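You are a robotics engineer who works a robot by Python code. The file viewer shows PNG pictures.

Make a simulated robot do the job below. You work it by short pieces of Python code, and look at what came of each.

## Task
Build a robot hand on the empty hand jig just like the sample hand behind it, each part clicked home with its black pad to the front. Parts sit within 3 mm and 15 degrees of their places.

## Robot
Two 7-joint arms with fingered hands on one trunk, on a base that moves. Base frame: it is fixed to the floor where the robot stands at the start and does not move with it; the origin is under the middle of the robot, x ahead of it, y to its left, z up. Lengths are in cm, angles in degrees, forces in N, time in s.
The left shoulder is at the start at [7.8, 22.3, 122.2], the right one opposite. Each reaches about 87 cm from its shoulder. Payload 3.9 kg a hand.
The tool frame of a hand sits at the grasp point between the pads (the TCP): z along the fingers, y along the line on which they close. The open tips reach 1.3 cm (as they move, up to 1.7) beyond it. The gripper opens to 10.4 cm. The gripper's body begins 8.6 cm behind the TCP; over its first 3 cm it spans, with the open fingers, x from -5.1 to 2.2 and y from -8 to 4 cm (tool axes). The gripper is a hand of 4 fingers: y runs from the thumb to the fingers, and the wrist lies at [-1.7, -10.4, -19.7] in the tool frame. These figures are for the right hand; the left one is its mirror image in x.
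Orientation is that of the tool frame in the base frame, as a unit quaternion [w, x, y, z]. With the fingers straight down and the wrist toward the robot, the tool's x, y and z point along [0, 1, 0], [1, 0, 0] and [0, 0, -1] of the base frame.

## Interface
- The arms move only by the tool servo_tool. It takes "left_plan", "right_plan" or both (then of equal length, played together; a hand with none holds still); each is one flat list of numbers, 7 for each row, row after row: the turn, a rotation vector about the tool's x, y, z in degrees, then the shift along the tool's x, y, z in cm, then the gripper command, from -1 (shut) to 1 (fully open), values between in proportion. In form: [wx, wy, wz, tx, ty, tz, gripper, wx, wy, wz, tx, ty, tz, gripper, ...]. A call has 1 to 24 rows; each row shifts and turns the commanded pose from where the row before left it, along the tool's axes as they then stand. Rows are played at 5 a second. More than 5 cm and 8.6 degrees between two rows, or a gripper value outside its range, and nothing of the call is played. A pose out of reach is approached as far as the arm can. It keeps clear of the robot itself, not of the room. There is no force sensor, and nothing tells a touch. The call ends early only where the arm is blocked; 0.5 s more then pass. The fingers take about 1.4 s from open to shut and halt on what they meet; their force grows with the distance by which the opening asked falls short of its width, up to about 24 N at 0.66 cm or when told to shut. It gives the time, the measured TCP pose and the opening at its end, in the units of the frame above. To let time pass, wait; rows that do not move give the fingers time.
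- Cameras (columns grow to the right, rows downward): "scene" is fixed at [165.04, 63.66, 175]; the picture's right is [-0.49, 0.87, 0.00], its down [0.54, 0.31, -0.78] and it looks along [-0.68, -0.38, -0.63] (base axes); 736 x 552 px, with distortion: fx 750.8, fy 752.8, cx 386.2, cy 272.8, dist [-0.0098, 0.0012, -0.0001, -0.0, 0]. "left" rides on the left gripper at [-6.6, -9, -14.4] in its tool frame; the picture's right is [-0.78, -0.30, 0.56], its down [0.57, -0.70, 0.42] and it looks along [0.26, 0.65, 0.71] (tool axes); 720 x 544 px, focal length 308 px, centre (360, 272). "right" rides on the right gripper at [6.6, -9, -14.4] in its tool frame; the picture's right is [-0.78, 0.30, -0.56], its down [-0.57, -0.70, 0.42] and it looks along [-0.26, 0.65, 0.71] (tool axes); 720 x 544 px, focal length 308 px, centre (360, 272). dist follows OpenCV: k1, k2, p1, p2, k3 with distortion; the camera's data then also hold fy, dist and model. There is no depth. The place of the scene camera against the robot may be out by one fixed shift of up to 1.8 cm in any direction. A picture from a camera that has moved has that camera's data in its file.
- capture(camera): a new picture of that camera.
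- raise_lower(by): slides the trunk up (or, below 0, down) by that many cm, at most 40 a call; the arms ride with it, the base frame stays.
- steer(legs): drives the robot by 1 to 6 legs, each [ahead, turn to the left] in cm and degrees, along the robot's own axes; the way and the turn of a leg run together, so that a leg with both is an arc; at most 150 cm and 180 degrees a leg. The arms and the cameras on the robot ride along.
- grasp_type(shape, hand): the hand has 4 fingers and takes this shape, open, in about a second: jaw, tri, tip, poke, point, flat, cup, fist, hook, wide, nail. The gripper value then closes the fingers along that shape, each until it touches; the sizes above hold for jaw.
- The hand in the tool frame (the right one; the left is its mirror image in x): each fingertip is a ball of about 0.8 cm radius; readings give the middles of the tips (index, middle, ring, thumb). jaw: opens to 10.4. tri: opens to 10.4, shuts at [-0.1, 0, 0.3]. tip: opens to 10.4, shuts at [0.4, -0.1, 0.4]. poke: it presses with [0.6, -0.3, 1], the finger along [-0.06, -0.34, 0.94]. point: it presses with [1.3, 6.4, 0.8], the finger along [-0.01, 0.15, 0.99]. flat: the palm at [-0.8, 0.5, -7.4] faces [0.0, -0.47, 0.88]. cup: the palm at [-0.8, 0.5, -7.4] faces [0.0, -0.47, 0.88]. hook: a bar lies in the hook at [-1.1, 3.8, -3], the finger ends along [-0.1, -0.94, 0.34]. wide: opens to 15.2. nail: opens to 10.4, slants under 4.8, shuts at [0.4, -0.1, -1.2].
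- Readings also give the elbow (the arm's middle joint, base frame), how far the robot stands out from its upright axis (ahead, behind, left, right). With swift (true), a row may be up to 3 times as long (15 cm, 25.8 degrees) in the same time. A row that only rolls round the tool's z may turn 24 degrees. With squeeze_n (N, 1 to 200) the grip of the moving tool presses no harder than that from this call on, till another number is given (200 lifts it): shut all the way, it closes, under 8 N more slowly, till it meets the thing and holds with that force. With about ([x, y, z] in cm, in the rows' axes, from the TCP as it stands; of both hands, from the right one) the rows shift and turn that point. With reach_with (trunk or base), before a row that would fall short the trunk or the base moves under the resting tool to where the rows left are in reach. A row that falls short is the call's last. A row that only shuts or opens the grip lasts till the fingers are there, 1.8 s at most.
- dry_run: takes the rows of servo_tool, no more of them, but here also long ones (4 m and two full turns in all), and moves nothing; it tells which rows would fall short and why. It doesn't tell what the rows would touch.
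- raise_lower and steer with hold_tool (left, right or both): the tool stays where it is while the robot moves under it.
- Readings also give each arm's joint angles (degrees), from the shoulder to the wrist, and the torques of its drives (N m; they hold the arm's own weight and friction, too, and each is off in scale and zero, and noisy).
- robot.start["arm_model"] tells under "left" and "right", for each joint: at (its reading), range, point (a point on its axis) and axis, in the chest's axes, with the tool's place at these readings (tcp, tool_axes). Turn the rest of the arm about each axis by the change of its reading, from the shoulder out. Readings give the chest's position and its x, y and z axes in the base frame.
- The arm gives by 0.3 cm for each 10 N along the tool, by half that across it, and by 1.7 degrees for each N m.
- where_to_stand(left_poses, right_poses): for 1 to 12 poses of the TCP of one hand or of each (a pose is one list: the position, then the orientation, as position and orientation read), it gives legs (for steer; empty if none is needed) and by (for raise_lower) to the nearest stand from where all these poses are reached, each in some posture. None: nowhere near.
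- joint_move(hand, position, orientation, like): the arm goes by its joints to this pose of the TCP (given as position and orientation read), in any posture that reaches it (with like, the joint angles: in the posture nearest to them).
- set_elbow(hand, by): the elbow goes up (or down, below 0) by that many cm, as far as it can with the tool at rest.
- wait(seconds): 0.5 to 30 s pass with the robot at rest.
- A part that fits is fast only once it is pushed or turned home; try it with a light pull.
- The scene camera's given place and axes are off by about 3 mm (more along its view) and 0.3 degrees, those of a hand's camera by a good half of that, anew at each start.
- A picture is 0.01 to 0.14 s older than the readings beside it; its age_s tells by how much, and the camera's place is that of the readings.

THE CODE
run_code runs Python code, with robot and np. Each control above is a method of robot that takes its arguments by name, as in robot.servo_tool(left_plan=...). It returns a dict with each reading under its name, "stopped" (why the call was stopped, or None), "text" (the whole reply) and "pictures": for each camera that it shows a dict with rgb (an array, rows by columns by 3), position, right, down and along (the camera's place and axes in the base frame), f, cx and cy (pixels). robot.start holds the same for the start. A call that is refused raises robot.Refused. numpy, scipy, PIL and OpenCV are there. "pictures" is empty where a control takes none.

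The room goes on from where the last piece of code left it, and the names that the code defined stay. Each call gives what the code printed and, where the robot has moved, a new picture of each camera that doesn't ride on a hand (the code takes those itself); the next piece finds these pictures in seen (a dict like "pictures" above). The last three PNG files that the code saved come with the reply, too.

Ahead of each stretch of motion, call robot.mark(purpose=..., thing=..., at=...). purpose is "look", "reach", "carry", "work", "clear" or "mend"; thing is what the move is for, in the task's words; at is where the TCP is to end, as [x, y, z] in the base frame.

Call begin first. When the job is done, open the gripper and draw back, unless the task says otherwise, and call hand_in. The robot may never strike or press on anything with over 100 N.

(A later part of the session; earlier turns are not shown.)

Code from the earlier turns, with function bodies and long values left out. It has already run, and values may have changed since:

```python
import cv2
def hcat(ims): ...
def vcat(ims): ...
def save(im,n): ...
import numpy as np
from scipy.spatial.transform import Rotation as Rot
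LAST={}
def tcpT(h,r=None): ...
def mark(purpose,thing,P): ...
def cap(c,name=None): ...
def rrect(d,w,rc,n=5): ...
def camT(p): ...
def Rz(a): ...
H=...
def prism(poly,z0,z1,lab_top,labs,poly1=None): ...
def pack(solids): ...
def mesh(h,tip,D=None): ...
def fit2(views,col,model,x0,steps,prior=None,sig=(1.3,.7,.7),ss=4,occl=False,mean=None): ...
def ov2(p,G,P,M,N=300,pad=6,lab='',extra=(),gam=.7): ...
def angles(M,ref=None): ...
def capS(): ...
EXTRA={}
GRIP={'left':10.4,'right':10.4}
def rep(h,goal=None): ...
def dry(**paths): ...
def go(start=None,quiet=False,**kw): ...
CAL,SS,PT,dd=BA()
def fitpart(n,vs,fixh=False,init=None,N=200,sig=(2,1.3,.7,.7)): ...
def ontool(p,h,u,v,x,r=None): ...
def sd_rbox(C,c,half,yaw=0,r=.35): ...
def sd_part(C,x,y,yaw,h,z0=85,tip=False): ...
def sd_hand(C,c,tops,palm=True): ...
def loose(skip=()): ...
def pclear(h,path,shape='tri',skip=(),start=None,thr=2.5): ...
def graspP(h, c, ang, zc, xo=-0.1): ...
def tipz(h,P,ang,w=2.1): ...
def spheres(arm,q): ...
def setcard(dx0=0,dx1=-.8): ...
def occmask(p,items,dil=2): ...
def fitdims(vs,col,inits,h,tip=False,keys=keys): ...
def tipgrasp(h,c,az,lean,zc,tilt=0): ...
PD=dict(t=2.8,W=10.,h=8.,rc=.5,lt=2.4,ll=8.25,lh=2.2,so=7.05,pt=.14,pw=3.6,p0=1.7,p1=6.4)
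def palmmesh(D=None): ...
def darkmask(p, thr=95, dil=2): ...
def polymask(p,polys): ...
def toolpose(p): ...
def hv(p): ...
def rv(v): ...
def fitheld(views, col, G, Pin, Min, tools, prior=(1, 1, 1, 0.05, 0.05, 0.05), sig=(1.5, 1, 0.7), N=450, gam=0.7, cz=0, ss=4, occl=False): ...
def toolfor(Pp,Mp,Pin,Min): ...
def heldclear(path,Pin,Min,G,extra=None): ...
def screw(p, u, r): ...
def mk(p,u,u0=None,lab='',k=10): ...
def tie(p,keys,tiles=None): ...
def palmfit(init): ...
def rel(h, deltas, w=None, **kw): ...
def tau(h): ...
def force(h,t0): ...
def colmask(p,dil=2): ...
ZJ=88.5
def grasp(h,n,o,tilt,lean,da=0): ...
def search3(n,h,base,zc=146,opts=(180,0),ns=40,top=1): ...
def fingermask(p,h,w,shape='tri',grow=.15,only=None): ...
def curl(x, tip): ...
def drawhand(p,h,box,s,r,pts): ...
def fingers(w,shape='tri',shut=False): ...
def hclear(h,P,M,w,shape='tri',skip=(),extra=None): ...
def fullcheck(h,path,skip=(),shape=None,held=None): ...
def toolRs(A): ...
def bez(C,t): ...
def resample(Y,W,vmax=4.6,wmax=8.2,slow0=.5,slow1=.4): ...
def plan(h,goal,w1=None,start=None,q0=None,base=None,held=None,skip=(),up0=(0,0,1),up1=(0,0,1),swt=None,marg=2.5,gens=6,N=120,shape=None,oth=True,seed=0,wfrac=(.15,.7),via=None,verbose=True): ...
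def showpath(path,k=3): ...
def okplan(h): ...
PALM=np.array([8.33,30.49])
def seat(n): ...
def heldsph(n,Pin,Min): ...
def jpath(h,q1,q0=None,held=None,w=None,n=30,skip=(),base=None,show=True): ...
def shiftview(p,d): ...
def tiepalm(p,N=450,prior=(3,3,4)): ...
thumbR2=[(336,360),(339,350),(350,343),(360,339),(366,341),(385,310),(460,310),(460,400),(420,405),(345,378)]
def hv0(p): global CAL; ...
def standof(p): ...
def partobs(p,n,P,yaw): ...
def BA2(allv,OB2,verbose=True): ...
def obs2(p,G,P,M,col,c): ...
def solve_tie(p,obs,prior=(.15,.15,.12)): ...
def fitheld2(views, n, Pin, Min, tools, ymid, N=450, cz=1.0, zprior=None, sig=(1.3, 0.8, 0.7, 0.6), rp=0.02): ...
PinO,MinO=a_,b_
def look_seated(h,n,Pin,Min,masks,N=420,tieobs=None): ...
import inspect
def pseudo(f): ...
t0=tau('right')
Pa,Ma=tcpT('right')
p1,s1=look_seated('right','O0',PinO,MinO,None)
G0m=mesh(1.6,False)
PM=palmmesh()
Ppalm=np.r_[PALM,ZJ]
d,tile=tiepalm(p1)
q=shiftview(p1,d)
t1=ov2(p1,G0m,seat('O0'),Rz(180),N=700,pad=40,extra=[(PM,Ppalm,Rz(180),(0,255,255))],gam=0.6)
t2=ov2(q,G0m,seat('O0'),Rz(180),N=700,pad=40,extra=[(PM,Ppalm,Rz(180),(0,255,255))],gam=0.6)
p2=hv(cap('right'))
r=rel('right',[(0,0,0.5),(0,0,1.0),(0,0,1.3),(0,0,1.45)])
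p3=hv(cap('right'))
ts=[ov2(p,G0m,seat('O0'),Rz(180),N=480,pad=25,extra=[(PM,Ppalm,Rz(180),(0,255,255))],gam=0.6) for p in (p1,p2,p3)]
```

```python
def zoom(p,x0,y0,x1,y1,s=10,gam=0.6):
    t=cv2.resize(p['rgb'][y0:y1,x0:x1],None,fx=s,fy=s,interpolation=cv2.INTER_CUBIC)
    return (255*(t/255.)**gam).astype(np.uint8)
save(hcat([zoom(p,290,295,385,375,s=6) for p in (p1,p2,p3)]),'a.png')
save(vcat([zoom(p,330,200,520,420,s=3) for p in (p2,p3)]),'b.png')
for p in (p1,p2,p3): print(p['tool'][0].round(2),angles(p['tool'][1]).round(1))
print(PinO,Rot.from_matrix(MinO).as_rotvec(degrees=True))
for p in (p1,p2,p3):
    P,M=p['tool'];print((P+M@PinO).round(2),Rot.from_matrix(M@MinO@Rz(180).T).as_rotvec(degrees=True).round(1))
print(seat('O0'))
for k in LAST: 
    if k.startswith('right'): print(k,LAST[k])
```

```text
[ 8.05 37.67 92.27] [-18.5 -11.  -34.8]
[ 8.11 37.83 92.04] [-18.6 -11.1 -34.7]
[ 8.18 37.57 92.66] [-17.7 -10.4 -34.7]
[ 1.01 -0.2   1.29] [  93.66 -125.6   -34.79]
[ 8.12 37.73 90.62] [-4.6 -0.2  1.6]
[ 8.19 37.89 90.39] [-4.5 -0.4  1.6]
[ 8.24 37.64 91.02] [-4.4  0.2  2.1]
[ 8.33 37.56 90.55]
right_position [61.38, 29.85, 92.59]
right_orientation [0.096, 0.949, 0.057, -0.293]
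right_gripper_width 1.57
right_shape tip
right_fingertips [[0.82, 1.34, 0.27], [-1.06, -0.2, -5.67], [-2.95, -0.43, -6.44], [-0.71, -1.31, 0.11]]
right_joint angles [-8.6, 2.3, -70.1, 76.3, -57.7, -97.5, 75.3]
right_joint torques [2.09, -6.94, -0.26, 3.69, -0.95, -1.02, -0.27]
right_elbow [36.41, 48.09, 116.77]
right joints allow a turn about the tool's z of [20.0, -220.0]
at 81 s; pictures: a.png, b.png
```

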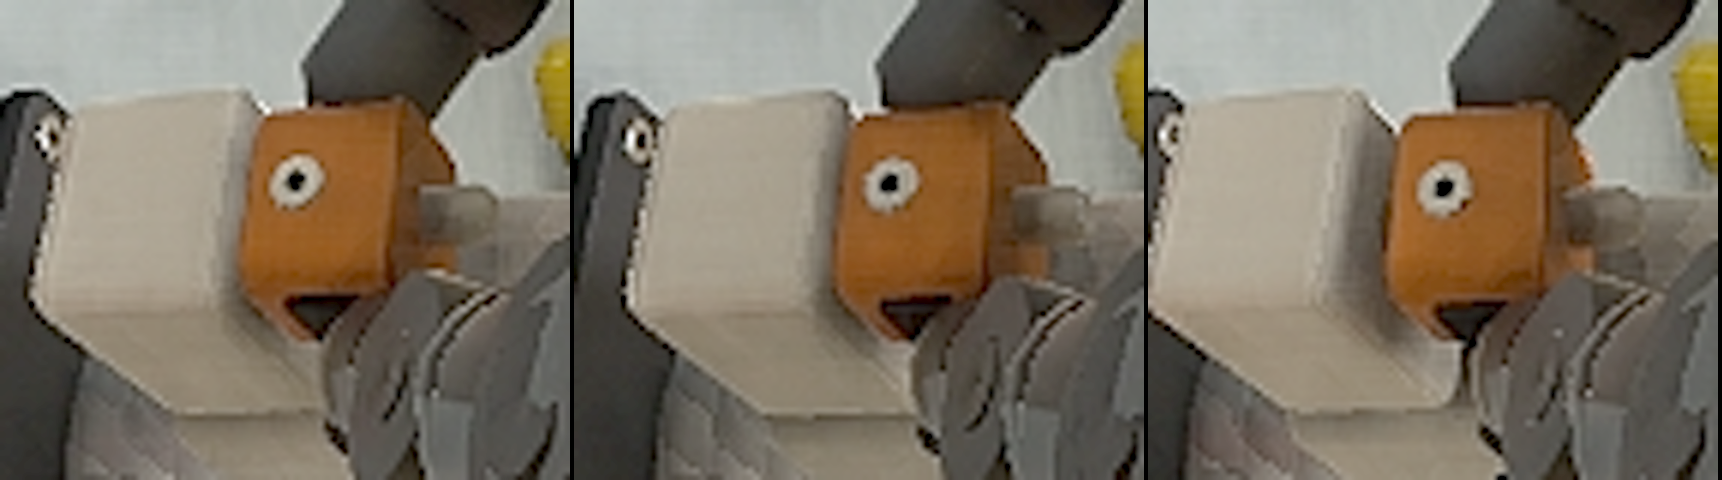

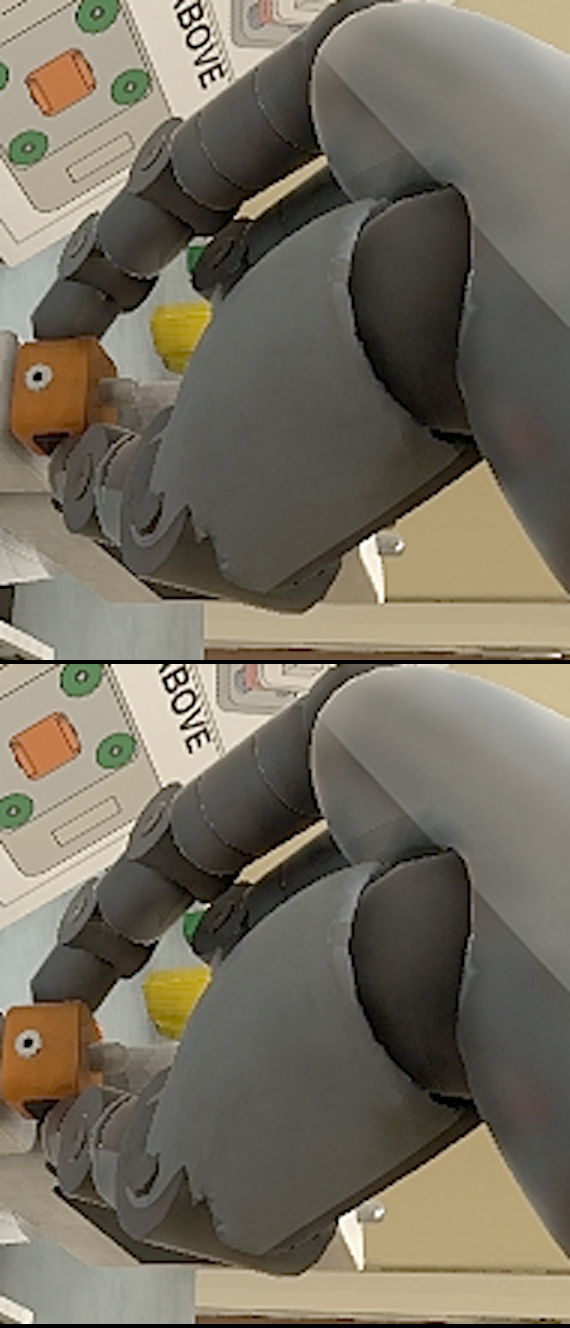

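```python
print(pseudo(fit2))
print(pseudo(fitheld2))
print(pseudo(mesh))
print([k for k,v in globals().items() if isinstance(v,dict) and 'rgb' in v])
```

```text
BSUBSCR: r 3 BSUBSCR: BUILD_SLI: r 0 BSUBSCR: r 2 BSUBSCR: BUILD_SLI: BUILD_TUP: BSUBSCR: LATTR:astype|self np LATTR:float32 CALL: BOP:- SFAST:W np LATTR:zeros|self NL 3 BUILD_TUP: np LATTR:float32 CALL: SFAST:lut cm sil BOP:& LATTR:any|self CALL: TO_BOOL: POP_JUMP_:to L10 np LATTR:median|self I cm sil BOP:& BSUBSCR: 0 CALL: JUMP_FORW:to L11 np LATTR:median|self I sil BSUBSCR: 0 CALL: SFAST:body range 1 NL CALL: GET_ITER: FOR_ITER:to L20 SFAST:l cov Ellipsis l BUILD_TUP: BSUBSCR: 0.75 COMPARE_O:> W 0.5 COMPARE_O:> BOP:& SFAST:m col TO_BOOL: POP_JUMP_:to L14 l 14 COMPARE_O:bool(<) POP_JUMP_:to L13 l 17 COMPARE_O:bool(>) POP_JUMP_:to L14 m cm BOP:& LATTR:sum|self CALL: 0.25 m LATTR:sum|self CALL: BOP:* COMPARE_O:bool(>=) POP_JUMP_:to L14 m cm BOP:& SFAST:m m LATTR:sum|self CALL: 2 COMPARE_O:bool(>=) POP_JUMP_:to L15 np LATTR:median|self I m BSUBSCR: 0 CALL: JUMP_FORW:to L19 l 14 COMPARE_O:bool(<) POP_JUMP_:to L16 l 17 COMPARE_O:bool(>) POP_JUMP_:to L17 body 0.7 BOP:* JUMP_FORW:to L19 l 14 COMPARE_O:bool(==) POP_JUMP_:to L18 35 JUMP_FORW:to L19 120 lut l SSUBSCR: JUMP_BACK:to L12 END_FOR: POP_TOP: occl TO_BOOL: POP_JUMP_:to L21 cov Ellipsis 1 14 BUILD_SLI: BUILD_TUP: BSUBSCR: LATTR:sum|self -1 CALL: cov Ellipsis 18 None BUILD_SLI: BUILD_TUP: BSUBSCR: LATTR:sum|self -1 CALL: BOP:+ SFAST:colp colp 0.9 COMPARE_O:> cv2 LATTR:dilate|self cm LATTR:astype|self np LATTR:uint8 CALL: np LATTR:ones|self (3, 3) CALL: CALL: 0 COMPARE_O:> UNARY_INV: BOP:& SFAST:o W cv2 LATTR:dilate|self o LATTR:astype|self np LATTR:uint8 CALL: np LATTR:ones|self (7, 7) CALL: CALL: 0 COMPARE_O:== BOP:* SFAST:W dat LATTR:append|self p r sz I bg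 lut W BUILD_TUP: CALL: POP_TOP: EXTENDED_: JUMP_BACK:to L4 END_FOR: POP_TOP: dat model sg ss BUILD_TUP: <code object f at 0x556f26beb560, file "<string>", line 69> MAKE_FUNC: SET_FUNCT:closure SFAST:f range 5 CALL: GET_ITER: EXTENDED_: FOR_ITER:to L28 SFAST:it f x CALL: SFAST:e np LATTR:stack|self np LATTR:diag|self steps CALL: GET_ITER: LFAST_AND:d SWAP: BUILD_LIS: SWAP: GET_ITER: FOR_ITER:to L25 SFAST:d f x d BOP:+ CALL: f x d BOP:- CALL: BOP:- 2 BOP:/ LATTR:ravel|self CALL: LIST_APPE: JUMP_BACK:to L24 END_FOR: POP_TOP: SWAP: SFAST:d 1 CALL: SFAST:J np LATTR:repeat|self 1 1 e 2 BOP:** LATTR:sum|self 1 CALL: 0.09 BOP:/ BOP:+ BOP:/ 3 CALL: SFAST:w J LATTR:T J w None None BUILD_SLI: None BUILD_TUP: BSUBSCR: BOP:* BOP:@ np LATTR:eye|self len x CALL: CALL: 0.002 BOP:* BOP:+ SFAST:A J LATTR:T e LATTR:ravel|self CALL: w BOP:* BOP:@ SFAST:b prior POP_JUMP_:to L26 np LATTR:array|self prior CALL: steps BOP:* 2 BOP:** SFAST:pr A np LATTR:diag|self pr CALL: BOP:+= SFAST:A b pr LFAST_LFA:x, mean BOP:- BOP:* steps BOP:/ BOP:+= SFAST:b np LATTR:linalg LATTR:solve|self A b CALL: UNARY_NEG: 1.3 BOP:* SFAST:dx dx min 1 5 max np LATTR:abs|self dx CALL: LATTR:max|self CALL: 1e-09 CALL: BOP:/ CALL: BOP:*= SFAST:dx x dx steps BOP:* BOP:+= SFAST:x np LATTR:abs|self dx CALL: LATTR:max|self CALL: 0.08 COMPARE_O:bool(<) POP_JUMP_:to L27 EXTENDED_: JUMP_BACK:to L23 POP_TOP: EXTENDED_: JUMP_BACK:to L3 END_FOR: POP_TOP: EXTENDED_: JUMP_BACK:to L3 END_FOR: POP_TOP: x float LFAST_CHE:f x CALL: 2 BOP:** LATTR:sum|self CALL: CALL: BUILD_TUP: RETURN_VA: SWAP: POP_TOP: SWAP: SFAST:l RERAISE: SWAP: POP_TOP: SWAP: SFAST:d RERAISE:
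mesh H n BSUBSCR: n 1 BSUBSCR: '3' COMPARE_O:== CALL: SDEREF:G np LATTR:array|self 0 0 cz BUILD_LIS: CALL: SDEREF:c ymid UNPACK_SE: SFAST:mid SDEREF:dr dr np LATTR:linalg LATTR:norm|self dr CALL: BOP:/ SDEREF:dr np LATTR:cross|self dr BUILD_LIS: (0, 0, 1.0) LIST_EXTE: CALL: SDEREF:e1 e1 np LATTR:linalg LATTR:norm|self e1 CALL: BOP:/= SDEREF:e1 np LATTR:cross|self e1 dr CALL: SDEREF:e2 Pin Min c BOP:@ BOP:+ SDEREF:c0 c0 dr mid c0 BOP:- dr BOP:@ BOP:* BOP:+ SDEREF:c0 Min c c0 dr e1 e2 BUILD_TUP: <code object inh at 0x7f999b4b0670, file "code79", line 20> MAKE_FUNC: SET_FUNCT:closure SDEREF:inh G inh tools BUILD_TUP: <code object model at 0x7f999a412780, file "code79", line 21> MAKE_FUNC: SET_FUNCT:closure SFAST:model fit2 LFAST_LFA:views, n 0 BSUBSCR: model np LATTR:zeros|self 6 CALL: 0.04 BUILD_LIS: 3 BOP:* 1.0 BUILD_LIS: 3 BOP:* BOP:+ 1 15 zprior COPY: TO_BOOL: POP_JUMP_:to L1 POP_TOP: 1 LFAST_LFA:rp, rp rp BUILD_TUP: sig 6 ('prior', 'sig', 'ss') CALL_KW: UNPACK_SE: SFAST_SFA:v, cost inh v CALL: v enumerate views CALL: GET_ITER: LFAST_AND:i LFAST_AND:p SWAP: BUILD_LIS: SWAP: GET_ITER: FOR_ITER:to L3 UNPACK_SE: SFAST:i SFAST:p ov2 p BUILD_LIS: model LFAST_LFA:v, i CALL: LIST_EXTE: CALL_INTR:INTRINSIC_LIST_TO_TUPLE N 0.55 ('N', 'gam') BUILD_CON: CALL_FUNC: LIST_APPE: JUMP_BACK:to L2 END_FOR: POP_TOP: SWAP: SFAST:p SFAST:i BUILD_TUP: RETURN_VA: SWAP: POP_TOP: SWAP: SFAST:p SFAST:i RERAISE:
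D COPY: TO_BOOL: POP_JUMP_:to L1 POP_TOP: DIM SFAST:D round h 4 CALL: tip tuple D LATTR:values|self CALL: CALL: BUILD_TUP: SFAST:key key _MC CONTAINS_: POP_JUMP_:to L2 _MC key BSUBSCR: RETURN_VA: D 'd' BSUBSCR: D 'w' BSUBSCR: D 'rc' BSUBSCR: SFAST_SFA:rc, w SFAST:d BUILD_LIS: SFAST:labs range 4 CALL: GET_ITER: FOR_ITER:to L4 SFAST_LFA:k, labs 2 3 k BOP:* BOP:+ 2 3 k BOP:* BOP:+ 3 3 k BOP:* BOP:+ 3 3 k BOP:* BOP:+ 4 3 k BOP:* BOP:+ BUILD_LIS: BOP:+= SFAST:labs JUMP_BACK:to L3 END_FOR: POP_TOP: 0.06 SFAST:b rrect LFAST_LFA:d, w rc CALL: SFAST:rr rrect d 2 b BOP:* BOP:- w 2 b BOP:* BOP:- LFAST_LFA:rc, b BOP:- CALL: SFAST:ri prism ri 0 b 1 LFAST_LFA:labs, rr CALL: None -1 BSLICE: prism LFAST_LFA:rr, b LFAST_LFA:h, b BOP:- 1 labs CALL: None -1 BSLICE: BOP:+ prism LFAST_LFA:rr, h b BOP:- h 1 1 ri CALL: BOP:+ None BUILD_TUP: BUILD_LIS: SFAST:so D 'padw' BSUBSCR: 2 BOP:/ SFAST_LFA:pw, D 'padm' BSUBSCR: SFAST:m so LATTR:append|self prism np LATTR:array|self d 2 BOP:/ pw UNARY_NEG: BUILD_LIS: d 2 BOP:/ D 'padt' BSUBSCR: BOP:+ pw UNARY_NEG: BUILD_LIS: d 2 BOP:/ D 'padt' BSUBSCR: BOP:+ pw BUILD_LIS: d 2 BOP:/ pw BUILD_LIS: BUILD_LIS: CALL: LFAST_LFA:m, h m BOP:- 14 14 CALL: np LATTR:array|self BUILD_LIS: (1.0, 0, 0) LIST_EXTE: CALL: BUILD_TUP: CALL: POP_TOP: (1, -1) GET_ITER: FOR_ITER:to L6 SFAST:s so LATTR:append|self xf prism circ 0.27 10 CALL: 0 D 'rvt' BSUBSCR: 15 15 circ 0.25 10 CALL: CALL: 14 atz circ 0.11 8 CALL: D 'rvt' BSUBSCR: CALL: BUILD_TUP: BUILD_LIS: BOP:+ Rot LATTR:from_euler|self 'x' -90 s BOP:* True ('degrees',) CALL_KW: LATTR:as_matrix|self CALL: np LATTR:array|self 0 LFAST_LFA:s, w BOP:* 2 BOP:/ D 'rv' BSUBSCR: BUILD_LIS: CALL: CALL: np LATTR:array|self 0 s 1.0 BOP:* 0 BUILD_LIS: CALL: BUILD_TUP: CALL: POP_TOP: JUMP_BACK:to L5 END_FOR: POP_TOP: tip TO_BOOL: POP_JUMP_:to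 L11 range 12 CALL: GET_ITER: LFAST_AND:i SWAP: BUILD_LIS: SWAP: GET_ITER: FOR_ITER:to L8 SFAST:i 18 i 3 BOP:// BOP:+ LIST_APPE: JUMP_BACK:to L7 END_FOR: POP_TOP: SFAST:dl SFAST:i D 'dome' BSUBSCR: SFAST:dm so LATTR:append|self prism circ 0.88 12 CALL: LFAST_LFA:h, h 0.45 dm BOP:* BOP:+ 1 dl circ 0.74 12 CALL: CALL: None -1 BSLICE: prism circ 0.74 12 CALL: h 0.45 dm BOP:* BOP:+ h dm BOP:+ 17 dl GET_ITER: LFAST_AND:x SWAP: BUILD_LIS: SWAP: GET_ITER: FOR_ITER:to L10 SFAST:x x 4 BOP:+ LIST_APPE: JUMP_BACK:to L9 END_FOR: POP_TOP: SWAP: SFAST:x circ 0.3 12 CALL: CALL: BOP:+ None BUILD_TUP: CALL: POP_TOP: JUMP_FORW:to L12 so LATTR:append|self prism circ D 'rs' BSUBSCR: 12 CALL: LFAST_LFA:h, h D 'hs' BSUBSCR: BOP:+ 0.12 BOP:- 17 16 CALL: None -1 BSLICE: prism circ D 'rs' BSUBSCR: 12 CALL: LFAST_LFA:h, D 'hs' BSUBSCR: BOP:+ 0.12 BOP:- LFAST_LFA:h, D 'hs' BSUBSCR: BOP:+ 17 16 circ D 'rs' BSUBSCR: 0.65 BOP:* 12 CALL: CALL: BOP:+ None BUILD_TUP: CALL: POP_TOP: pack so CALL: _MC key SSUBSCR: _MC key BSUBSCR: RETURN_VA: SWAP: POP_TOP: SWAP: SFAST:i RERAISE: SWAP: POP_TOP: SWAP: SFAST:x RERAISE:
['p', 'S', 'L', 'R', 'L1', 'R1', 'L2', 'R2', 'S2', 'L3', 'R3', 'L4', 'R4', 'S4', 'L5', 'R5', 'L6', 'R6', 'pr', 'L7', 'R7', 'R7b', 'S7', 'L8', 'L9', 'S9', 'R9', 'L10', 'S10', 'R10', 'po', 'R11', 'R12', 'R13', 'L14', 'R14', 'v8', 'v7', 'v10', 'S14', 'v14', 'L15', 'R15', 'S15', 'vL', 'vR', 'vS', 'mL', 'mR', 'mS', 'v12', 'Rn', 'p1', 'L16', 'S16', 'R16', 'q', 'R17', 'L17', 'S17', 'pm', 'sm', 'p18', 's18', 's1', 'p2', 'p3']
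at 81 s; pictures: none, as the robot has not moved
```

```python
def relfit(p,G,col,Pp,Gref,Pref,colref=None,mask=None,N=420):
    c=Pp+[0,0,0.8];d=c-camT(p);d/=np.linalg.norm(d);e1=np.cross(d,[0,0,1.]);e1/=np.linalg.norm(e1);e2=np.cross(e1,d)
    mref=lambda v,i:(Gref,Pref+v[0]*e1+v[1]*e2,Rz(180))
    vr,_=fit2([p],colref,mref,np.zeros(2),[0.04]*2,sig=(3,2,1.3,0.7),ss=4)
    sh=vr[0]*e1+vr[1]*e2
    def m(v,i):
        Rm=Rot.from_rotvec(v[2:5],degrees=True).as_matrix()
        return (G,c+sh+v[0]*e1+v[1]*e2-Rm@np.array([0,0,0.8]),Rm@Rz(180))
    v,_=fit2([p],col,m,np.zeros(5),[0.04]*2+[1]*3,prior=(0.1,0.1,0.02,0.02,0.02),sig=(3,2,1.3,0.7,0.7),ss=4)
    print('ref',vr.round(2),'part',v.round(2),'dz~',round(v[1]/e2[2],2),'e1',e1.round(2))
    return ov2(p,*m(v,0),N=N,pad=25,extra=[(*mref(vr,0),(0,255,255))],gam=0.6)
D=PD
l2=[18+(k//5) if k%5<4 else 22+k//5 for k in range(20)]
led=rrect(D['lt'],D['ll']-4.9,0.25)+[0,-(D['ll']+4.9)/2]
GL=pack([(prism(led,0,D['lh'],15,l2),None)])
ts=[]
for p in (p1,p2,p3):
    ts.append(relfit(p,G0m,'O',seat('O0'),GL,Ppalm,N=560))
save(hcat(ts),'a.png')
```

```text
ref [0.09 0.25] part [-0.03 -0.02 -0.01  0.03 -0.9 ] dz~ -0.03 e1 [-0.91 -0.42  0.  ]
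ref [-0.01  0.18] part [-0.01 -0.01 -0.28 -1.34 -1.17] dz~ -0.01 e1 [-0.91 -0.42  0.  ]
ref [-0.01  0.31] part [0.03 0.27 5.29 1.57 2.04] dz~ 0.29 e1 [-0.91 -0.42  0.  ]
at 81 s; pictures: a.png
```

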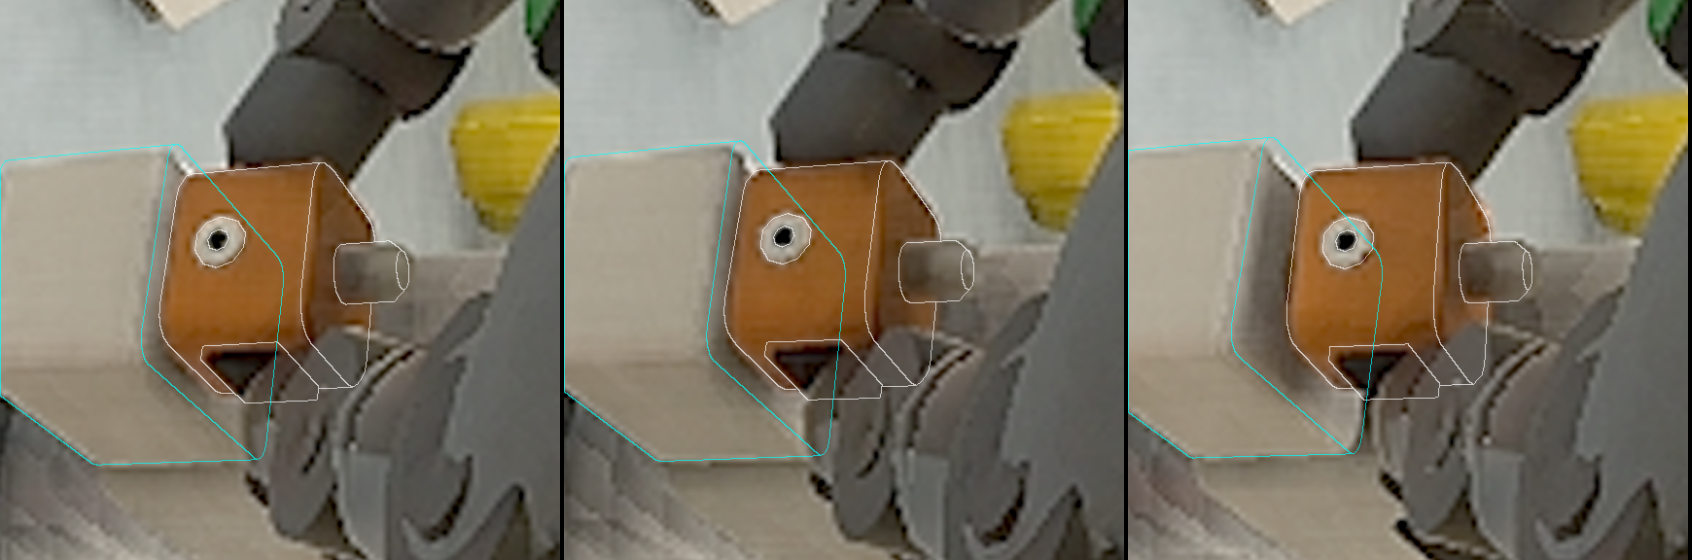

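```python
mark('work','orange knuckle (thumb)',Pa+[0,0,-0.7])
r=rel('right',[(0,0,-0.5),(0,0,-1.0),(-0.03,0,-1.45),(-0.06,0,-1.85),(-0.08,0,-2.15)])
print('press',(tcpT('right')[0]-Pa).round(2), force('right',t0).round(1), LAST['right_gripper_width'], r['stopped'])
p4=hv(cap('right'))
print(LAST['right_fingertips'])
save(hcat([zoom(p,290,295,385,375,s=6) for p in (p1,p2,p4)]),'a.png')
save(relfit(p4,G0m,'O',seat('O0'),GL,Ppalm,N=560),'b.png')
```

```text
press [ 0.08  0.21 -0.77] [  1.4  -4.  -21.4] 1.6 None
[[0.84, 1.3, 0.33], [-1.06, -0.2, -5.67], [-2.95, -0.43, -6.44], [-1.12, -1.23, -0.02]]
ref [0.02 0.25] part [ 0.02 -0.    0.1  -0.23 10.73] dz~ -0.0 e1 [-0.91 -0.42  0.  ]
at 82 s; pictures: scene, a.png, b.png
```

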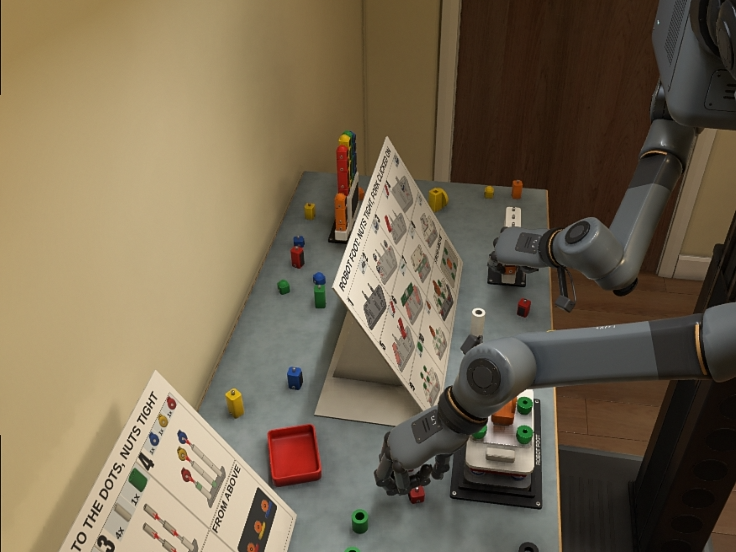

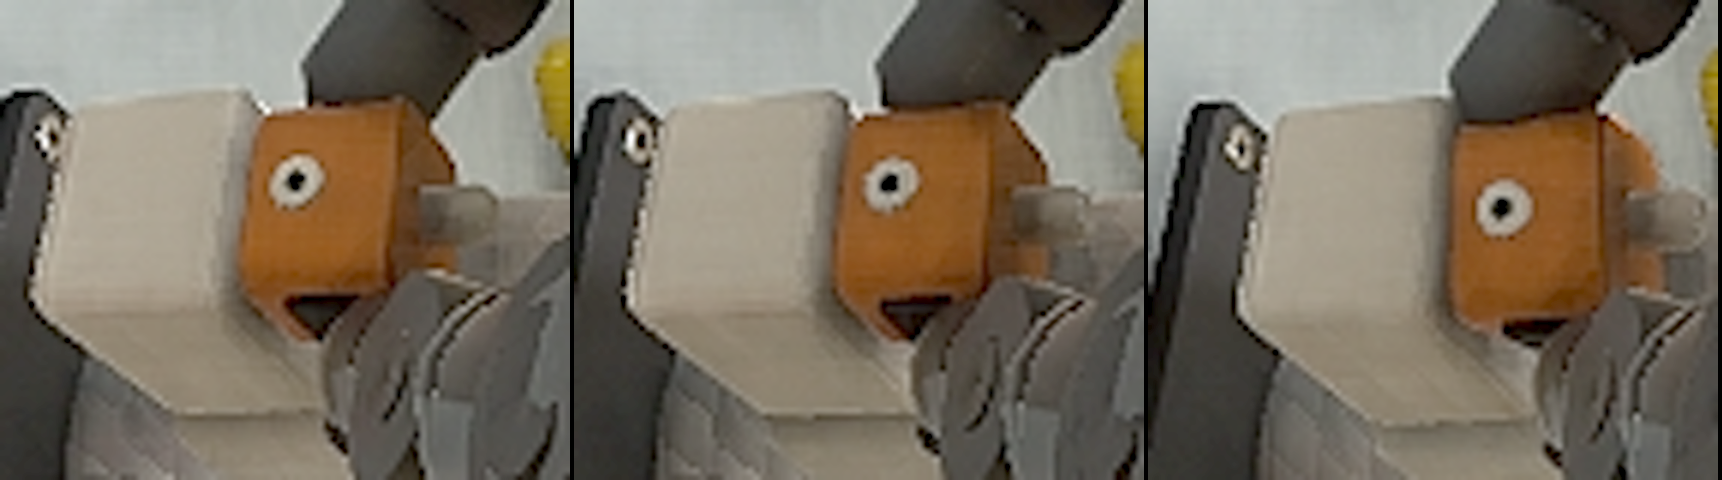

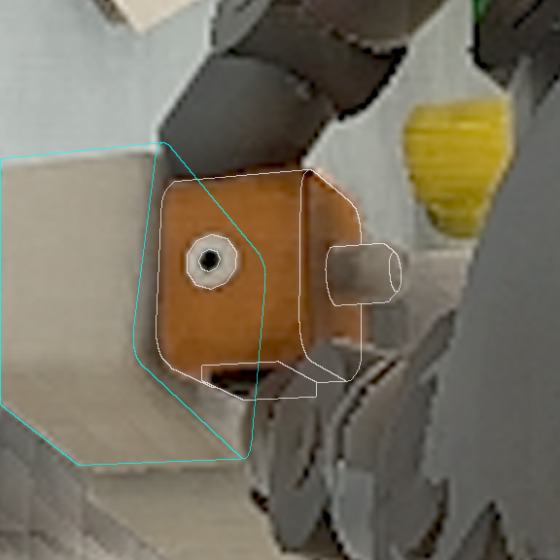

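```python
P,M=tcpT('right');S0=seat('O0')
sh=np.array([0,0,0.2])
for nm,pp in (('p1',p1),('p2',p2),('p3',p3),('p4',p4)):
    Pq,Mq=pp['tool'];ft=np.array(pp['read']['right_fingertips'])
    print(nm,[(Pq+Mq@t-S0).round(2).tolist() for t in ft[[0,3]]],pp['read']['right_gripper_width'],pp['read']['right_joint torques'])
print(t0)
print(M.round(2))
rep('right')
print(pseudo(hclear)[:1500])
print(EXTRA)
save(zoom(p4,280,230,480,420,s=5),'a.png')
s=capS();save(ov2(s,G0m,seat('O0'),Rz(180),N=700,pad=30,gam=0.6),'b.png')
```

```text
p1 [[1.23, 0.31, 1.24], [-1.71, -0.07, 1.77]] 1.68 [0.29, -6.36, -0.21, 1.03, 0.87, 1.41, 0.03]
p2 [[1.29, 0.47, 1.02], [-1.53, -0.11, 1.63]] 1.69 [-0.21, -3.97, 0.33, -0.01, 1.57, 1.76, 0.07]
p3 [[1.35, 0.22, 1.63], [-1.59, -0.35, 2.24]] 1.57 [2.09, -6.94, -0.26, 3.69, -0.95, -1.02, -0.27]
p4 [[1.26, 0.5, 0.66], [-1.7, -0.3, 1.64]] 1.6 [-3.34, -0.47, 0.99, -1.82, 2.89, 1.88, 0.05]
[ 2.1  -8.36 -0.93  3.27 -0.47  0.34 -0.1 ]
[[ 0.26  0.96  0.01]
 [ 0.78 -0.21 -0.59]
 [-0.57  0.16 -0.81]]
right P[ 8.13 37.9  91.74] ang[-18.6 -11.4 -34.5] w1.6 sw-11 q[ -8.   1. -70.  73. -58. -96.  78.] zc146.1 {'built': 3.3}
np LATTR:array|self ARM h BSUBSCR: LATTR:m 1 1 BUILD_LIS: CALL: SFAST:m fingers max w 2 CALL: LFAST_LFA:shape, w 2.25 COMPARE_O:< CALL: UNPACK_SE: SFAST_SFA:fp, fr np LATTR:vstack|self fp HP None 14 BSLICE: HP 18 None BSLICE: BUILD_LIS: (-1.68, -10.45, -19.65) LIST_EXTE: BUILD_LIS: BUILD_LIS: CALL: m BOP:* SFAST:hp np LATTR:r_ fr HR None 14 BSLICE: HR 18 None BSLICE: 4.3 BUILD_TUP: BSUBSCR: SFAST:r np LATTR:array|self P CALL: LFAST_LFA:hp, M LATTR:T BOP:@ BOP:+ SFAST:C BUILD_MAP: OBS DICT_UPDA: 'loose' loose skip CALL: BUILD_MAP: DICT_UPDA: EXTRA DICT_UPDA: extra COPY: TO_BOOL: POP_JUMP_:to L1 POP_TOP: BUILD_MAP: DICT_UPDA: LATTR:items|self CALL: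 GET_ITER: LFAST_AND:k LFAST_AND:f SWAP: BUILD_MAP: SWAP: GET_ITER: FOR_ITER:to L3 UNPACK_SE: SFAST_SFA:k, f k float f C CALL: r BOP:- LATTR:min|self CALL: CALL: MAP_ADD: JUMP_BACK:to L2 END_FOR: POP_TOP: SWAP: SFAST:f SFAST:k RETURN_VA: SWAP: POP_TOP: SWAP: SFAST:f SFAST:k RERAISE:
{'built': <function <lambda> at 0x7f999a473f60>}
at 82 s; pictures: a.png, b.png
```

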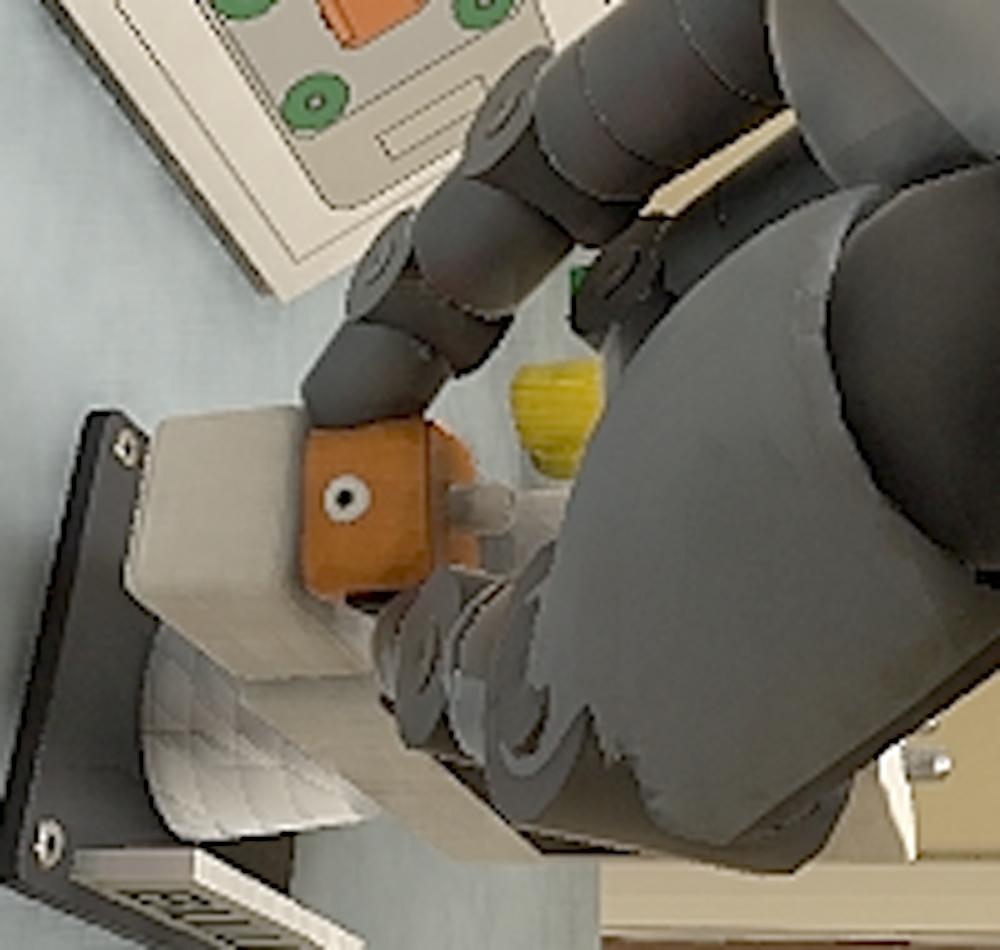

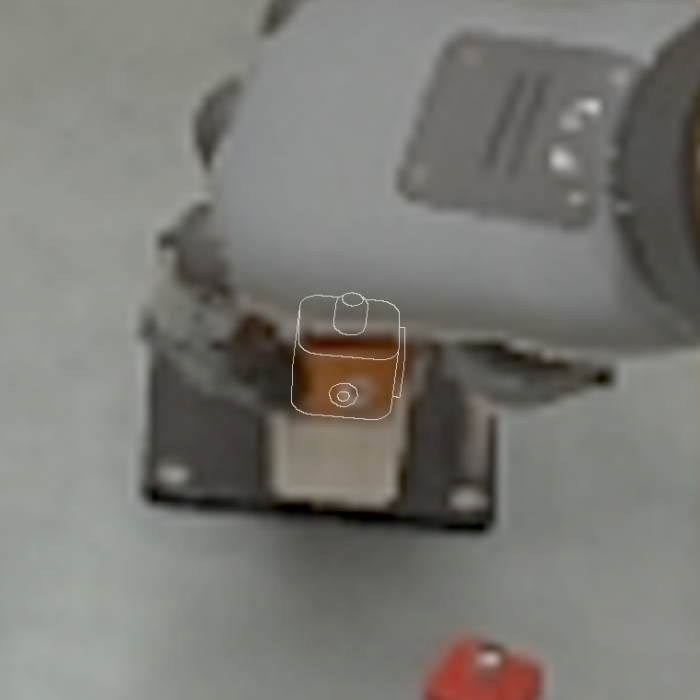

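```python
def relR(h,ds,c,w=None,run=True,**kw):
    P,M=tcpT(h);w=GRIP[h] if w is None else w
    path=[]
    for d in ds:
        Rr=Rz(d[3]) if np.isscalar(d[3]) else Rot.from_rotvec(d[3],degrees=True).as_matrix()
        path.append((c+Rr@(P-c)+np.array(d[:3],float),Rr@M,d[4] if len(d)>4 else w))
    if not run: return path
    return go(quiet=True,**{h:path},**kw)
ds=[(0,0,0.4,0),(0,0,0.8,-2),(0,0,0.9,-6),(0,0,0.9,-10),(0,0,0.9,-12)]
c=S0+[0,0.1,1.0]
path=relR('right',ds,c,run=False)
dry(right=path)
print(hclear('right',path[-1][0],path[-1][1],1.6,'tip',skip=('O0',)))
```

```text
dry right every row is in reach | right fingertips at the last pose, as now bent (base frame): [[61.7, 28.5, 90.8], [63.8, 30.8, 96.5], [62.6, 31.3, 98.2], [60.4, 31.2, 91.8]]
{'table': 6.216746341883118, 'wall': 42.812002723401626, 'card': 8.18456332640447, 'strut': 17.06466458957733, 'card2': 45.985974502730265, 'sample': 28.055727591875534, 'foot': 10.478534287414465, 'tubes': 8.785368910363148, 'rods': 56.45998786934092, 'loose': 4.503977349751982, 'built': 0.5188505221726551}
at 82 s; pictures: scene
```

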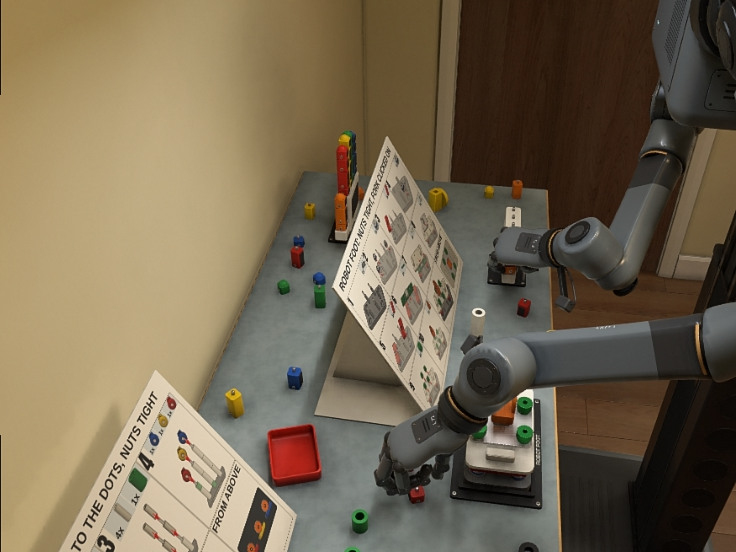

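```python
mark('mend','orange knuckle (thumb)',path[-1][0]-[0,0,0.6])
r=relR('right',ds,c)
print('now',(tcpT('right')[0]-Pa).round(2), force('right',t0).round(1), LAST['right_gripper_width'], r['stopped'])
p5=hv(cap('right'))
def tipsrel(pp,h,S): 
    Pq,Mq=pp['tool'];ft=np.array(pp['read'][h+'_fingertips']);return [(Pq+Mq@t-S).round(2).tolist() for t in ft]
print(tipsrel(p5,'right',S0));rep('right')
save(hcat([zoom(p,290,295,385,375,s=6) for p in (p2,p4,p5)]),'a.png')
save(relfit(p5,G0m,'O',seat('O0'),GL,Ppalm,N=560),'b.png')
```

```text
now [ 0.22  0.15 -0.61] [-3.  -4.9 -4.3] 1.7 None
[[1.31, 0.3, 0.86], [-0.02, 2.86, 6.46], [-0.91, 2.04, 8.12], [-1.6, -0.06, 1.78]]
right P[ 8.27 37.83 91.9 ] ang[-29.7 -11.2 -34.7] w1.7 sw-10 q[  -6.   -4.  -68.   69.  -53. -104.   83.] zc146.0 {'built': 3.2, 'self': 5.7}
ref [0.   0.23] part [ 0.03 -0.04  0.24 -3.23  1.27] dz~ -0.04 e1 [-0.97 -0.23  0.  ]
at 84 s; pictures: scene, a.png, b.png
```

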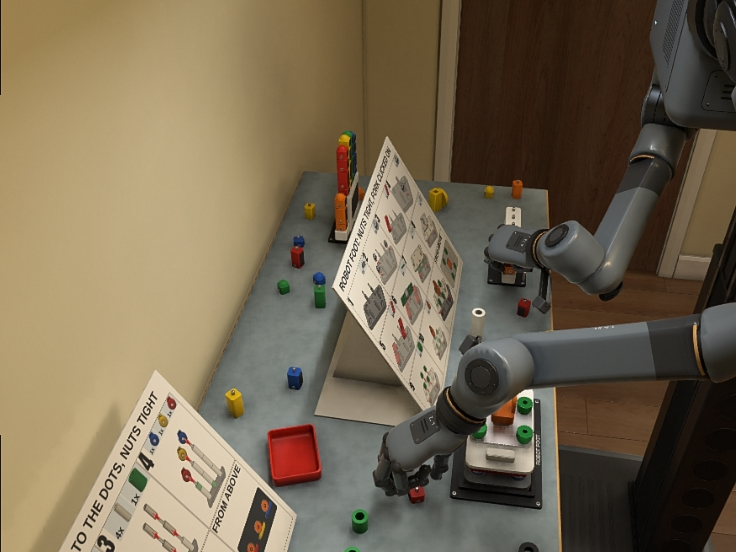

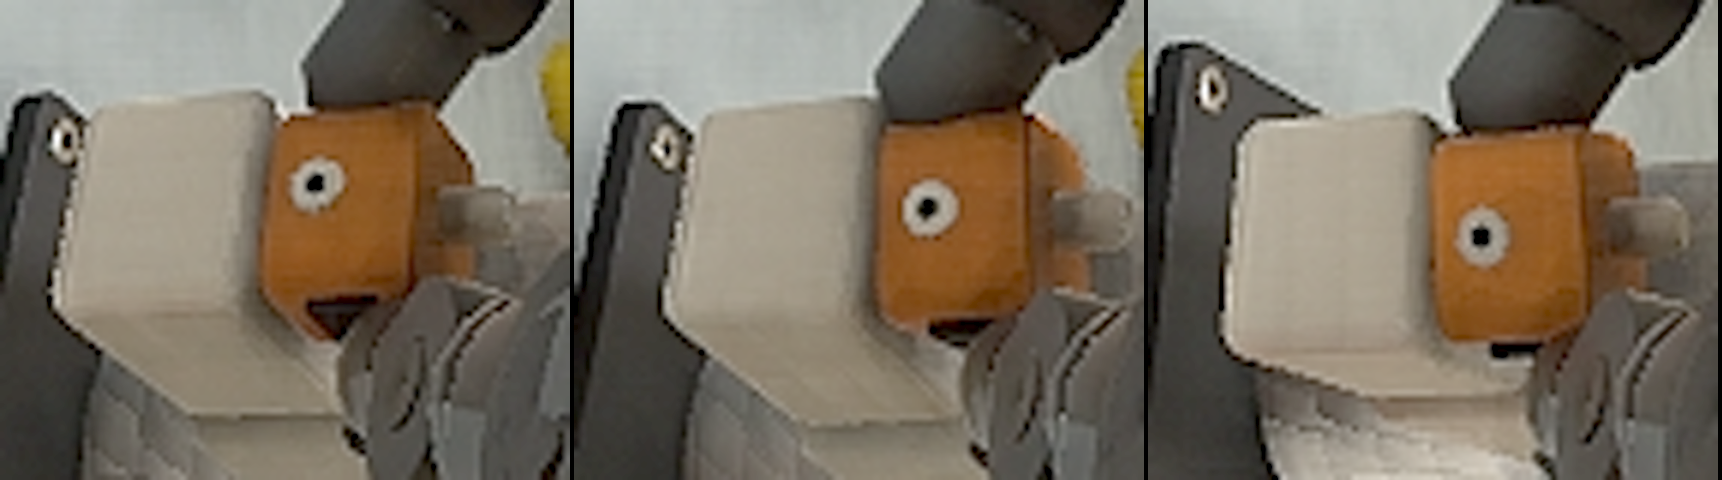

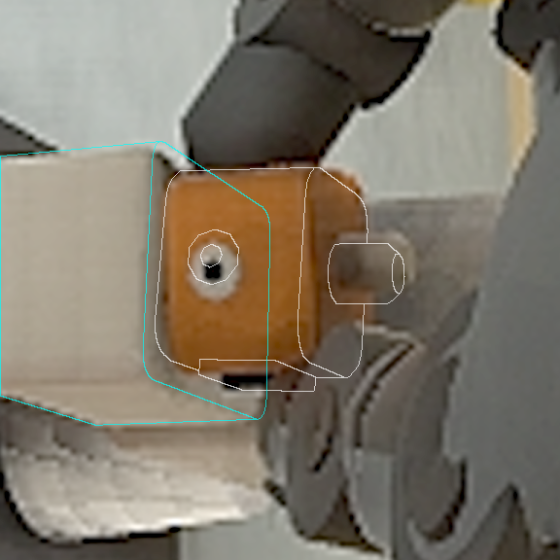

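```python
print(pseudo(fit2)[:2600])
print(pseudo(polymask));print(pseudo(fingermask)[:900]); print(thumbR2)
print(pseudo(fitpart)[:2500])
```

```text
np LATTR:array|self x0 float CALL: SFAST:x np LATTR:array|self steps float CALL: SFAST_LFA:steps, mean POP_JUMP_:to L1 x LATTR:copy|self CALL: JUMP_FORW:to L2 np LATTR:array|self mean float CALL: SFAST:mean sig GET_ITER: EXTENDED_: FOR_ITER:to L29 SDEREF:sg BUILD_LIS: SDEREF:dat enumerate views CALL: GET_ITER: EXTENDED_: FOR_ITER:to L22 UNPACK_SE: SFAST_SFA:i, p model LFAST_LFA:x, i CALL: UNPACK_SE: SFAST_SFA:G, P SFAST:M roi2 LFAST_LFA:p, G LFAST_LFA:P, M 7 CALL: SFAST:r r 2 BSUBSCR: r 0 BSUBSCR: BOP:- r 3 BSUBSCR: r 1 BSUBSCR: BOP:- BUILD_TUP: SFAST:sz p 'rgb' BSUBSCR: r 1 BSUBSCR: r 3 BSUBSCR: BUILD_SLI: r 0 BSUBSCR: r 2 BSUBSCR: BUILD_SLI: BUILD_TUP: BSUBSCR: SFAST:I labels LFAST_LFA:p, G LFAST_LFA:P, M r ss CALL: SFAST:lab np LATTR:stack|self range NL CALL: GET_ITER: LFAST_AND:l SWAP: BUILD_LIS: SWAP: GET_ITER: FOR_ITER:to L6 SFAST:l cv2 LATTR:resize|self lab l COMPARE_O:== LATTR:astype|self np LATTR:float32 CALL: sz cv2 LATTR:INTER_AREA ('interpolation',) CALL_KW: LIST_APPE: JUMP_BACK:to L5 END_FOR: POP_TOP: SWAP: SFAST:l -1 CALL: SFAST:cov col TO_BOOL: POP_JUMP_:to L7 cmask I col CALL: 0.3 COMPARE_O:> JUMP_FORW:to L8 np LATTR:zeros|self I LATTR:shape None 2 BSLICE: bool CALL: SFAST:cm cov (Ellipsis, 0) BSUBSCR: 0.99 COMPARE_O:< SFAST:sil cv2 LATTR:dilate|self sil LATTR:astype|self np LATTR:uint8 CALL: np LATTR:ones|self (7, 7) CALL: CALL: 0 COMPARE_O:> SFAST:near cv2 LATTR:dilate|self sil cm near BOP:& BOP:| LATTR:astype|self np LATTR:uint8 CALL: np LATTR:ones|self (3, 3) CALL: CALL: SFAST:msk cv2 LATTR:inpaint|self np LATTR:ascontiguousarray|self I CALL: msk 2 cv2 LATTR:INPAINT_TELEA CALL: LATTR:astype|self np LATTR:float32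 CALL: SFAST:bg I LATTR:astype|self np LATTR:float32 CALL: SFAST:I np LATTR:ones|self I LATTR:shape None 2 BSLICE: np LATTR:float32 CALL: SFAST:W 'occ' p CONTAINS_: POP_JUMP_:to L9 1 p 'occ' BSUBSCR: r 1 BSUBSCR: r 3 BSUBSCR: BUILD_SLI: r 0 BSUBSCR: r 2 BSUBSCR: BUILD_SLI: BUILD_TUP: BSUBSCR: LATTR:astype|self np LATTR:float32 CALL: BOP:- SFAST:W np LATTR:zeros|self NL 3 BUILD_TUP: np LATTR:float32 CALL: SFAST:lut cm sil BOP:& LATTR:any|self CALL: TO_BOOL: POP_JUMP_:to L10 np LATTR:median|self I cm sil BOP:& BSUBSCR: 0 CALL: JUMP_FORW:to L11 np LATTR:median|self I sil BSUBSCR: 0 CALL: SFAST:body range 1 NL CALL: GET_ITER: FOR_ITER:to L20 SFAST:l cov Ellipsis l BUILD_TUP: BSUBSCR: 0.75 COMPARE_O:> W 0.5 COMPARE_O:> BOP:& SFAST:m col TO_BOOL: POP_JUMP_:to L14 l 14 COMPARE_O:bool(<) POP_JUMP_:to L13 l 17 COMPARE_O:bool(>) POP_JUMP_:to L14 m cm BOP:& LATTR:sum|self CALL: 0.25 m LATTR:sum|self CALL: BOP:* COMPARE_O:bool(>=) POP_JUMP
'occ' p CONTAINS_: POP_JUMP_:to L1 np LATTR:zeros|self p 'rgb' BSUBSCR: LATTR:shape None 2 BSLICE: np LATTR:uint8 CALL: JUMP_FORW:to L2 p 'occ' BSUBSCR: LATTR:astype|self np LATTR:uint8 CALL: LATTR:copy|self CALL: SFAST:m polys GET_ITER: FOR_ITER:to L4 SFAST:pl cv2 LATTR:fillPoly|self m np LATTR:array|self pl np LATTR:int32 CALL: BUILD_LIS: 1 CALL: POP_TOP: JUMP_BACK:to L3 END_FOR: POP_TOP: dict p CALL: SFAST_LFA:q, m LATTR:astype|self float CALL: q 'occ' SSUBSCR: q RETURN_VA:
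'tool' p CONTAINS_: POP_JUMP_:to L1 p 'cam' BSUBSCR: h COMPARE_O:bool(==) POP_JUMP_:to L1 p 'tool' BSUBSCR: JUMP_FORW:to L2 tcpT h CALL: UNPACK_SE: SFAST_SFA:Ph, Mh fingers LFAST_LFA:w, shape CALL: UNPACK_SE: SFAST_SFA:fp, fr LFAST_LFA:Ph, fp ARM h BSUBSCR: LATTR:m 1 1 BUILD_LIS: BOP:* Mh LATTR:T BOP:@ BOP:+ SFAST:C np LATTR:zeros|self p 'rgb' BSUBSCR: LATTR:shape None 2 BSLICE: np LATTR:uint8 CALL: SFAST:m only POP_JUMP_:to L3 LFAST_LFA:C, only BSUBSCR: LFAST_LFA:fr, only BSUBSCR: SFAST_SFA:fr, C zip LFAST_LFA:C, fr CALL: GET_ITER: FOR_ITER:to L5 UNPACK_SE: SFAST_SFA:c, k projT LFAST_LFA:p, c CALL: SFAST:u cv2 LATTR:circle|self m int round u 0 BSUBSCR: CALL: CALL: int round u 1 BSUBSCR: CALL: CALL: BUILD_TUP: int LFAST_LFA:k, grow BOP:+ p 'f' BSUBSCR: BOP:* T2B c CALL: p 'position' BSUBSCR: BOP:- p 'along' BSUBSCR: BOP:@ BOP:/ 1 BOP:+ CALL: 1 -1 CALL: POP_TOP: JUMP_BACK:to L4 END_FOR: P
[(336, 360), (339, 350), (350, 343), (360, 339), (366, 341), (385, 310), (460, 310), (460, 400), (420, 405), (345, 378)]
init POP_JUMP_:to L1 PARTS n BSUBSCR: None 3 BSLICE: JUMP_FORW:to L2 init UNPACK_SE: SFAST_SFA:x, y SFAST_LFA:pad, n 1 BSUBSCR: '3' COMPARE_O:== SDEREF:tip len vs CALL: SFAST:nv tip BUILD_TUP: <code object model at 0x7f999bea7c90, file "code31", line 11> MAKE_FUNC: SET_FUNCT:closure SFAST:model fit2 LFAST_LFA:vs, n 0 BSUBSCR: LFAST_LFA:model, x LFAST_LFA:y, pad H n BSUBSCR: BUILD_LIS: 0 BUILD_LIS: 2 BOP:* nv BOP:* BOP:+ BUILD_LIS: (0.04, 0.04, 2, 0.05) LIST_EXTE: 0.04 BUILD_LIS: 2 BOP:* nv BOP:* BOP:+ np LATTR:array|self 0 0 0.005 fixh TO_BOOL: POP_JUMP_:to L3 100 JUMP_FORW:to L4 0.5 BUILD_LIS: 2.0 BUILD_LIS: 2 BOP:* nv BOP:* BOP:+ CALL: sig ('prior', 'sig') CALL_KW: UNPACK_SE: SFAST_SFA:v, c print LFAST_LFA:n, v None 4 BSLICE: 'dev' np LATTR:abs|self v 4 None BSLICE: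 CALL: LATTR:max|self CALL: LATTR:round|self 2 CALL: round c 1 CALL: CALL: POP_TOP: v enumerate vs CALL: GET_ITER: LFAST_AND:i LFAST_AND:p SWAP: BUILD_LIS: SWAP: GET_ITER: FOR_ITER:to L6 UNPACK_SE: SFAST_SFA:i, p ov2 p BUILD_LIS: model LFAST_LFA:v, i CALL: LIST_EXTE: CALL_INTR:INTRINSIC_LIST_TO_TUPLE N 4 n ('N', 'pad', 'lab') BUILD_CON: CALL_FUNC: LIST_APPE: JUMP_BACK:to L5 END_FOR: POP_TOP: SWAP: SFAST:p SFAST:i BUILD_TUP: RETURN_VA: SWAP: POP_TOP: SWAP: SFAST:p SFAST:i RERAISE:
at 84 s; pictures: none, as the robot has not moved
```

```python
def seatfit(p,n,S=None,yaws=(-10,0,10),N=480,occl=False,show=True):
    S=seat(n) if S is None else S
    G=mesh(H[n],n[1]=='3');c=S+[0,0,H[n]/2];d=c-camT(p);d/=np.linalg.norm(d);e1=np.cross(d,[0,0,1.]);e1/=np.linalg.norm(e1);e2=np.cross(e1,d)
    m=lambda v,i:(G,S+v[0]*e1+v[1]*e2,Rz(180+v[2]))
    res=[]
    for y in yaws:
        v,cst=fit2([p],n[0],m,[0,0.1,y],[0.04,0.04,1.5],sig=(3,2,1.3,0.7,0.6),ss=5,occl=occl);res.append((cst,v))
    res.sort(key=lambda a:a[0])
    if show: print(n,[(round(c_,1),v.round(2).tolist()) for c_,v in res])
    return res[0][1],ov2(p,*m(res[0][1],0),N=N,pad=12,gam=0.6)
th=[(330,365),(352,352),(362,346),(366,341),(385,325),(460,310),(460,400),(420,405),(345,378)]
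v,t=seatfit(polymask(p5,[th]),'O0',N=600)
v4,t4=seatfit(polymask(p4,[th]),'O0',N=600)
save(hcat([t4,t,ov2(p5,G0m,S0+[0,0,0.25],Rz(180),N=600,pad=12,gam=0.6)]),'a.png')
```

```text
O0 [(46.0, [-0.0, 0.21, 11.8]), (66.1, [-0.02, 0.19, 10.97]), (74.6, [-0.01, 0.2, 7.71])]
O0 [(35.7, [0.04, 0.26, 10.36]), (48.8, [0.03, 0.25, 10.56]), (85.3, [-0.01, 0.19, 11.97])]
at 84 s; pictures: a.png
```

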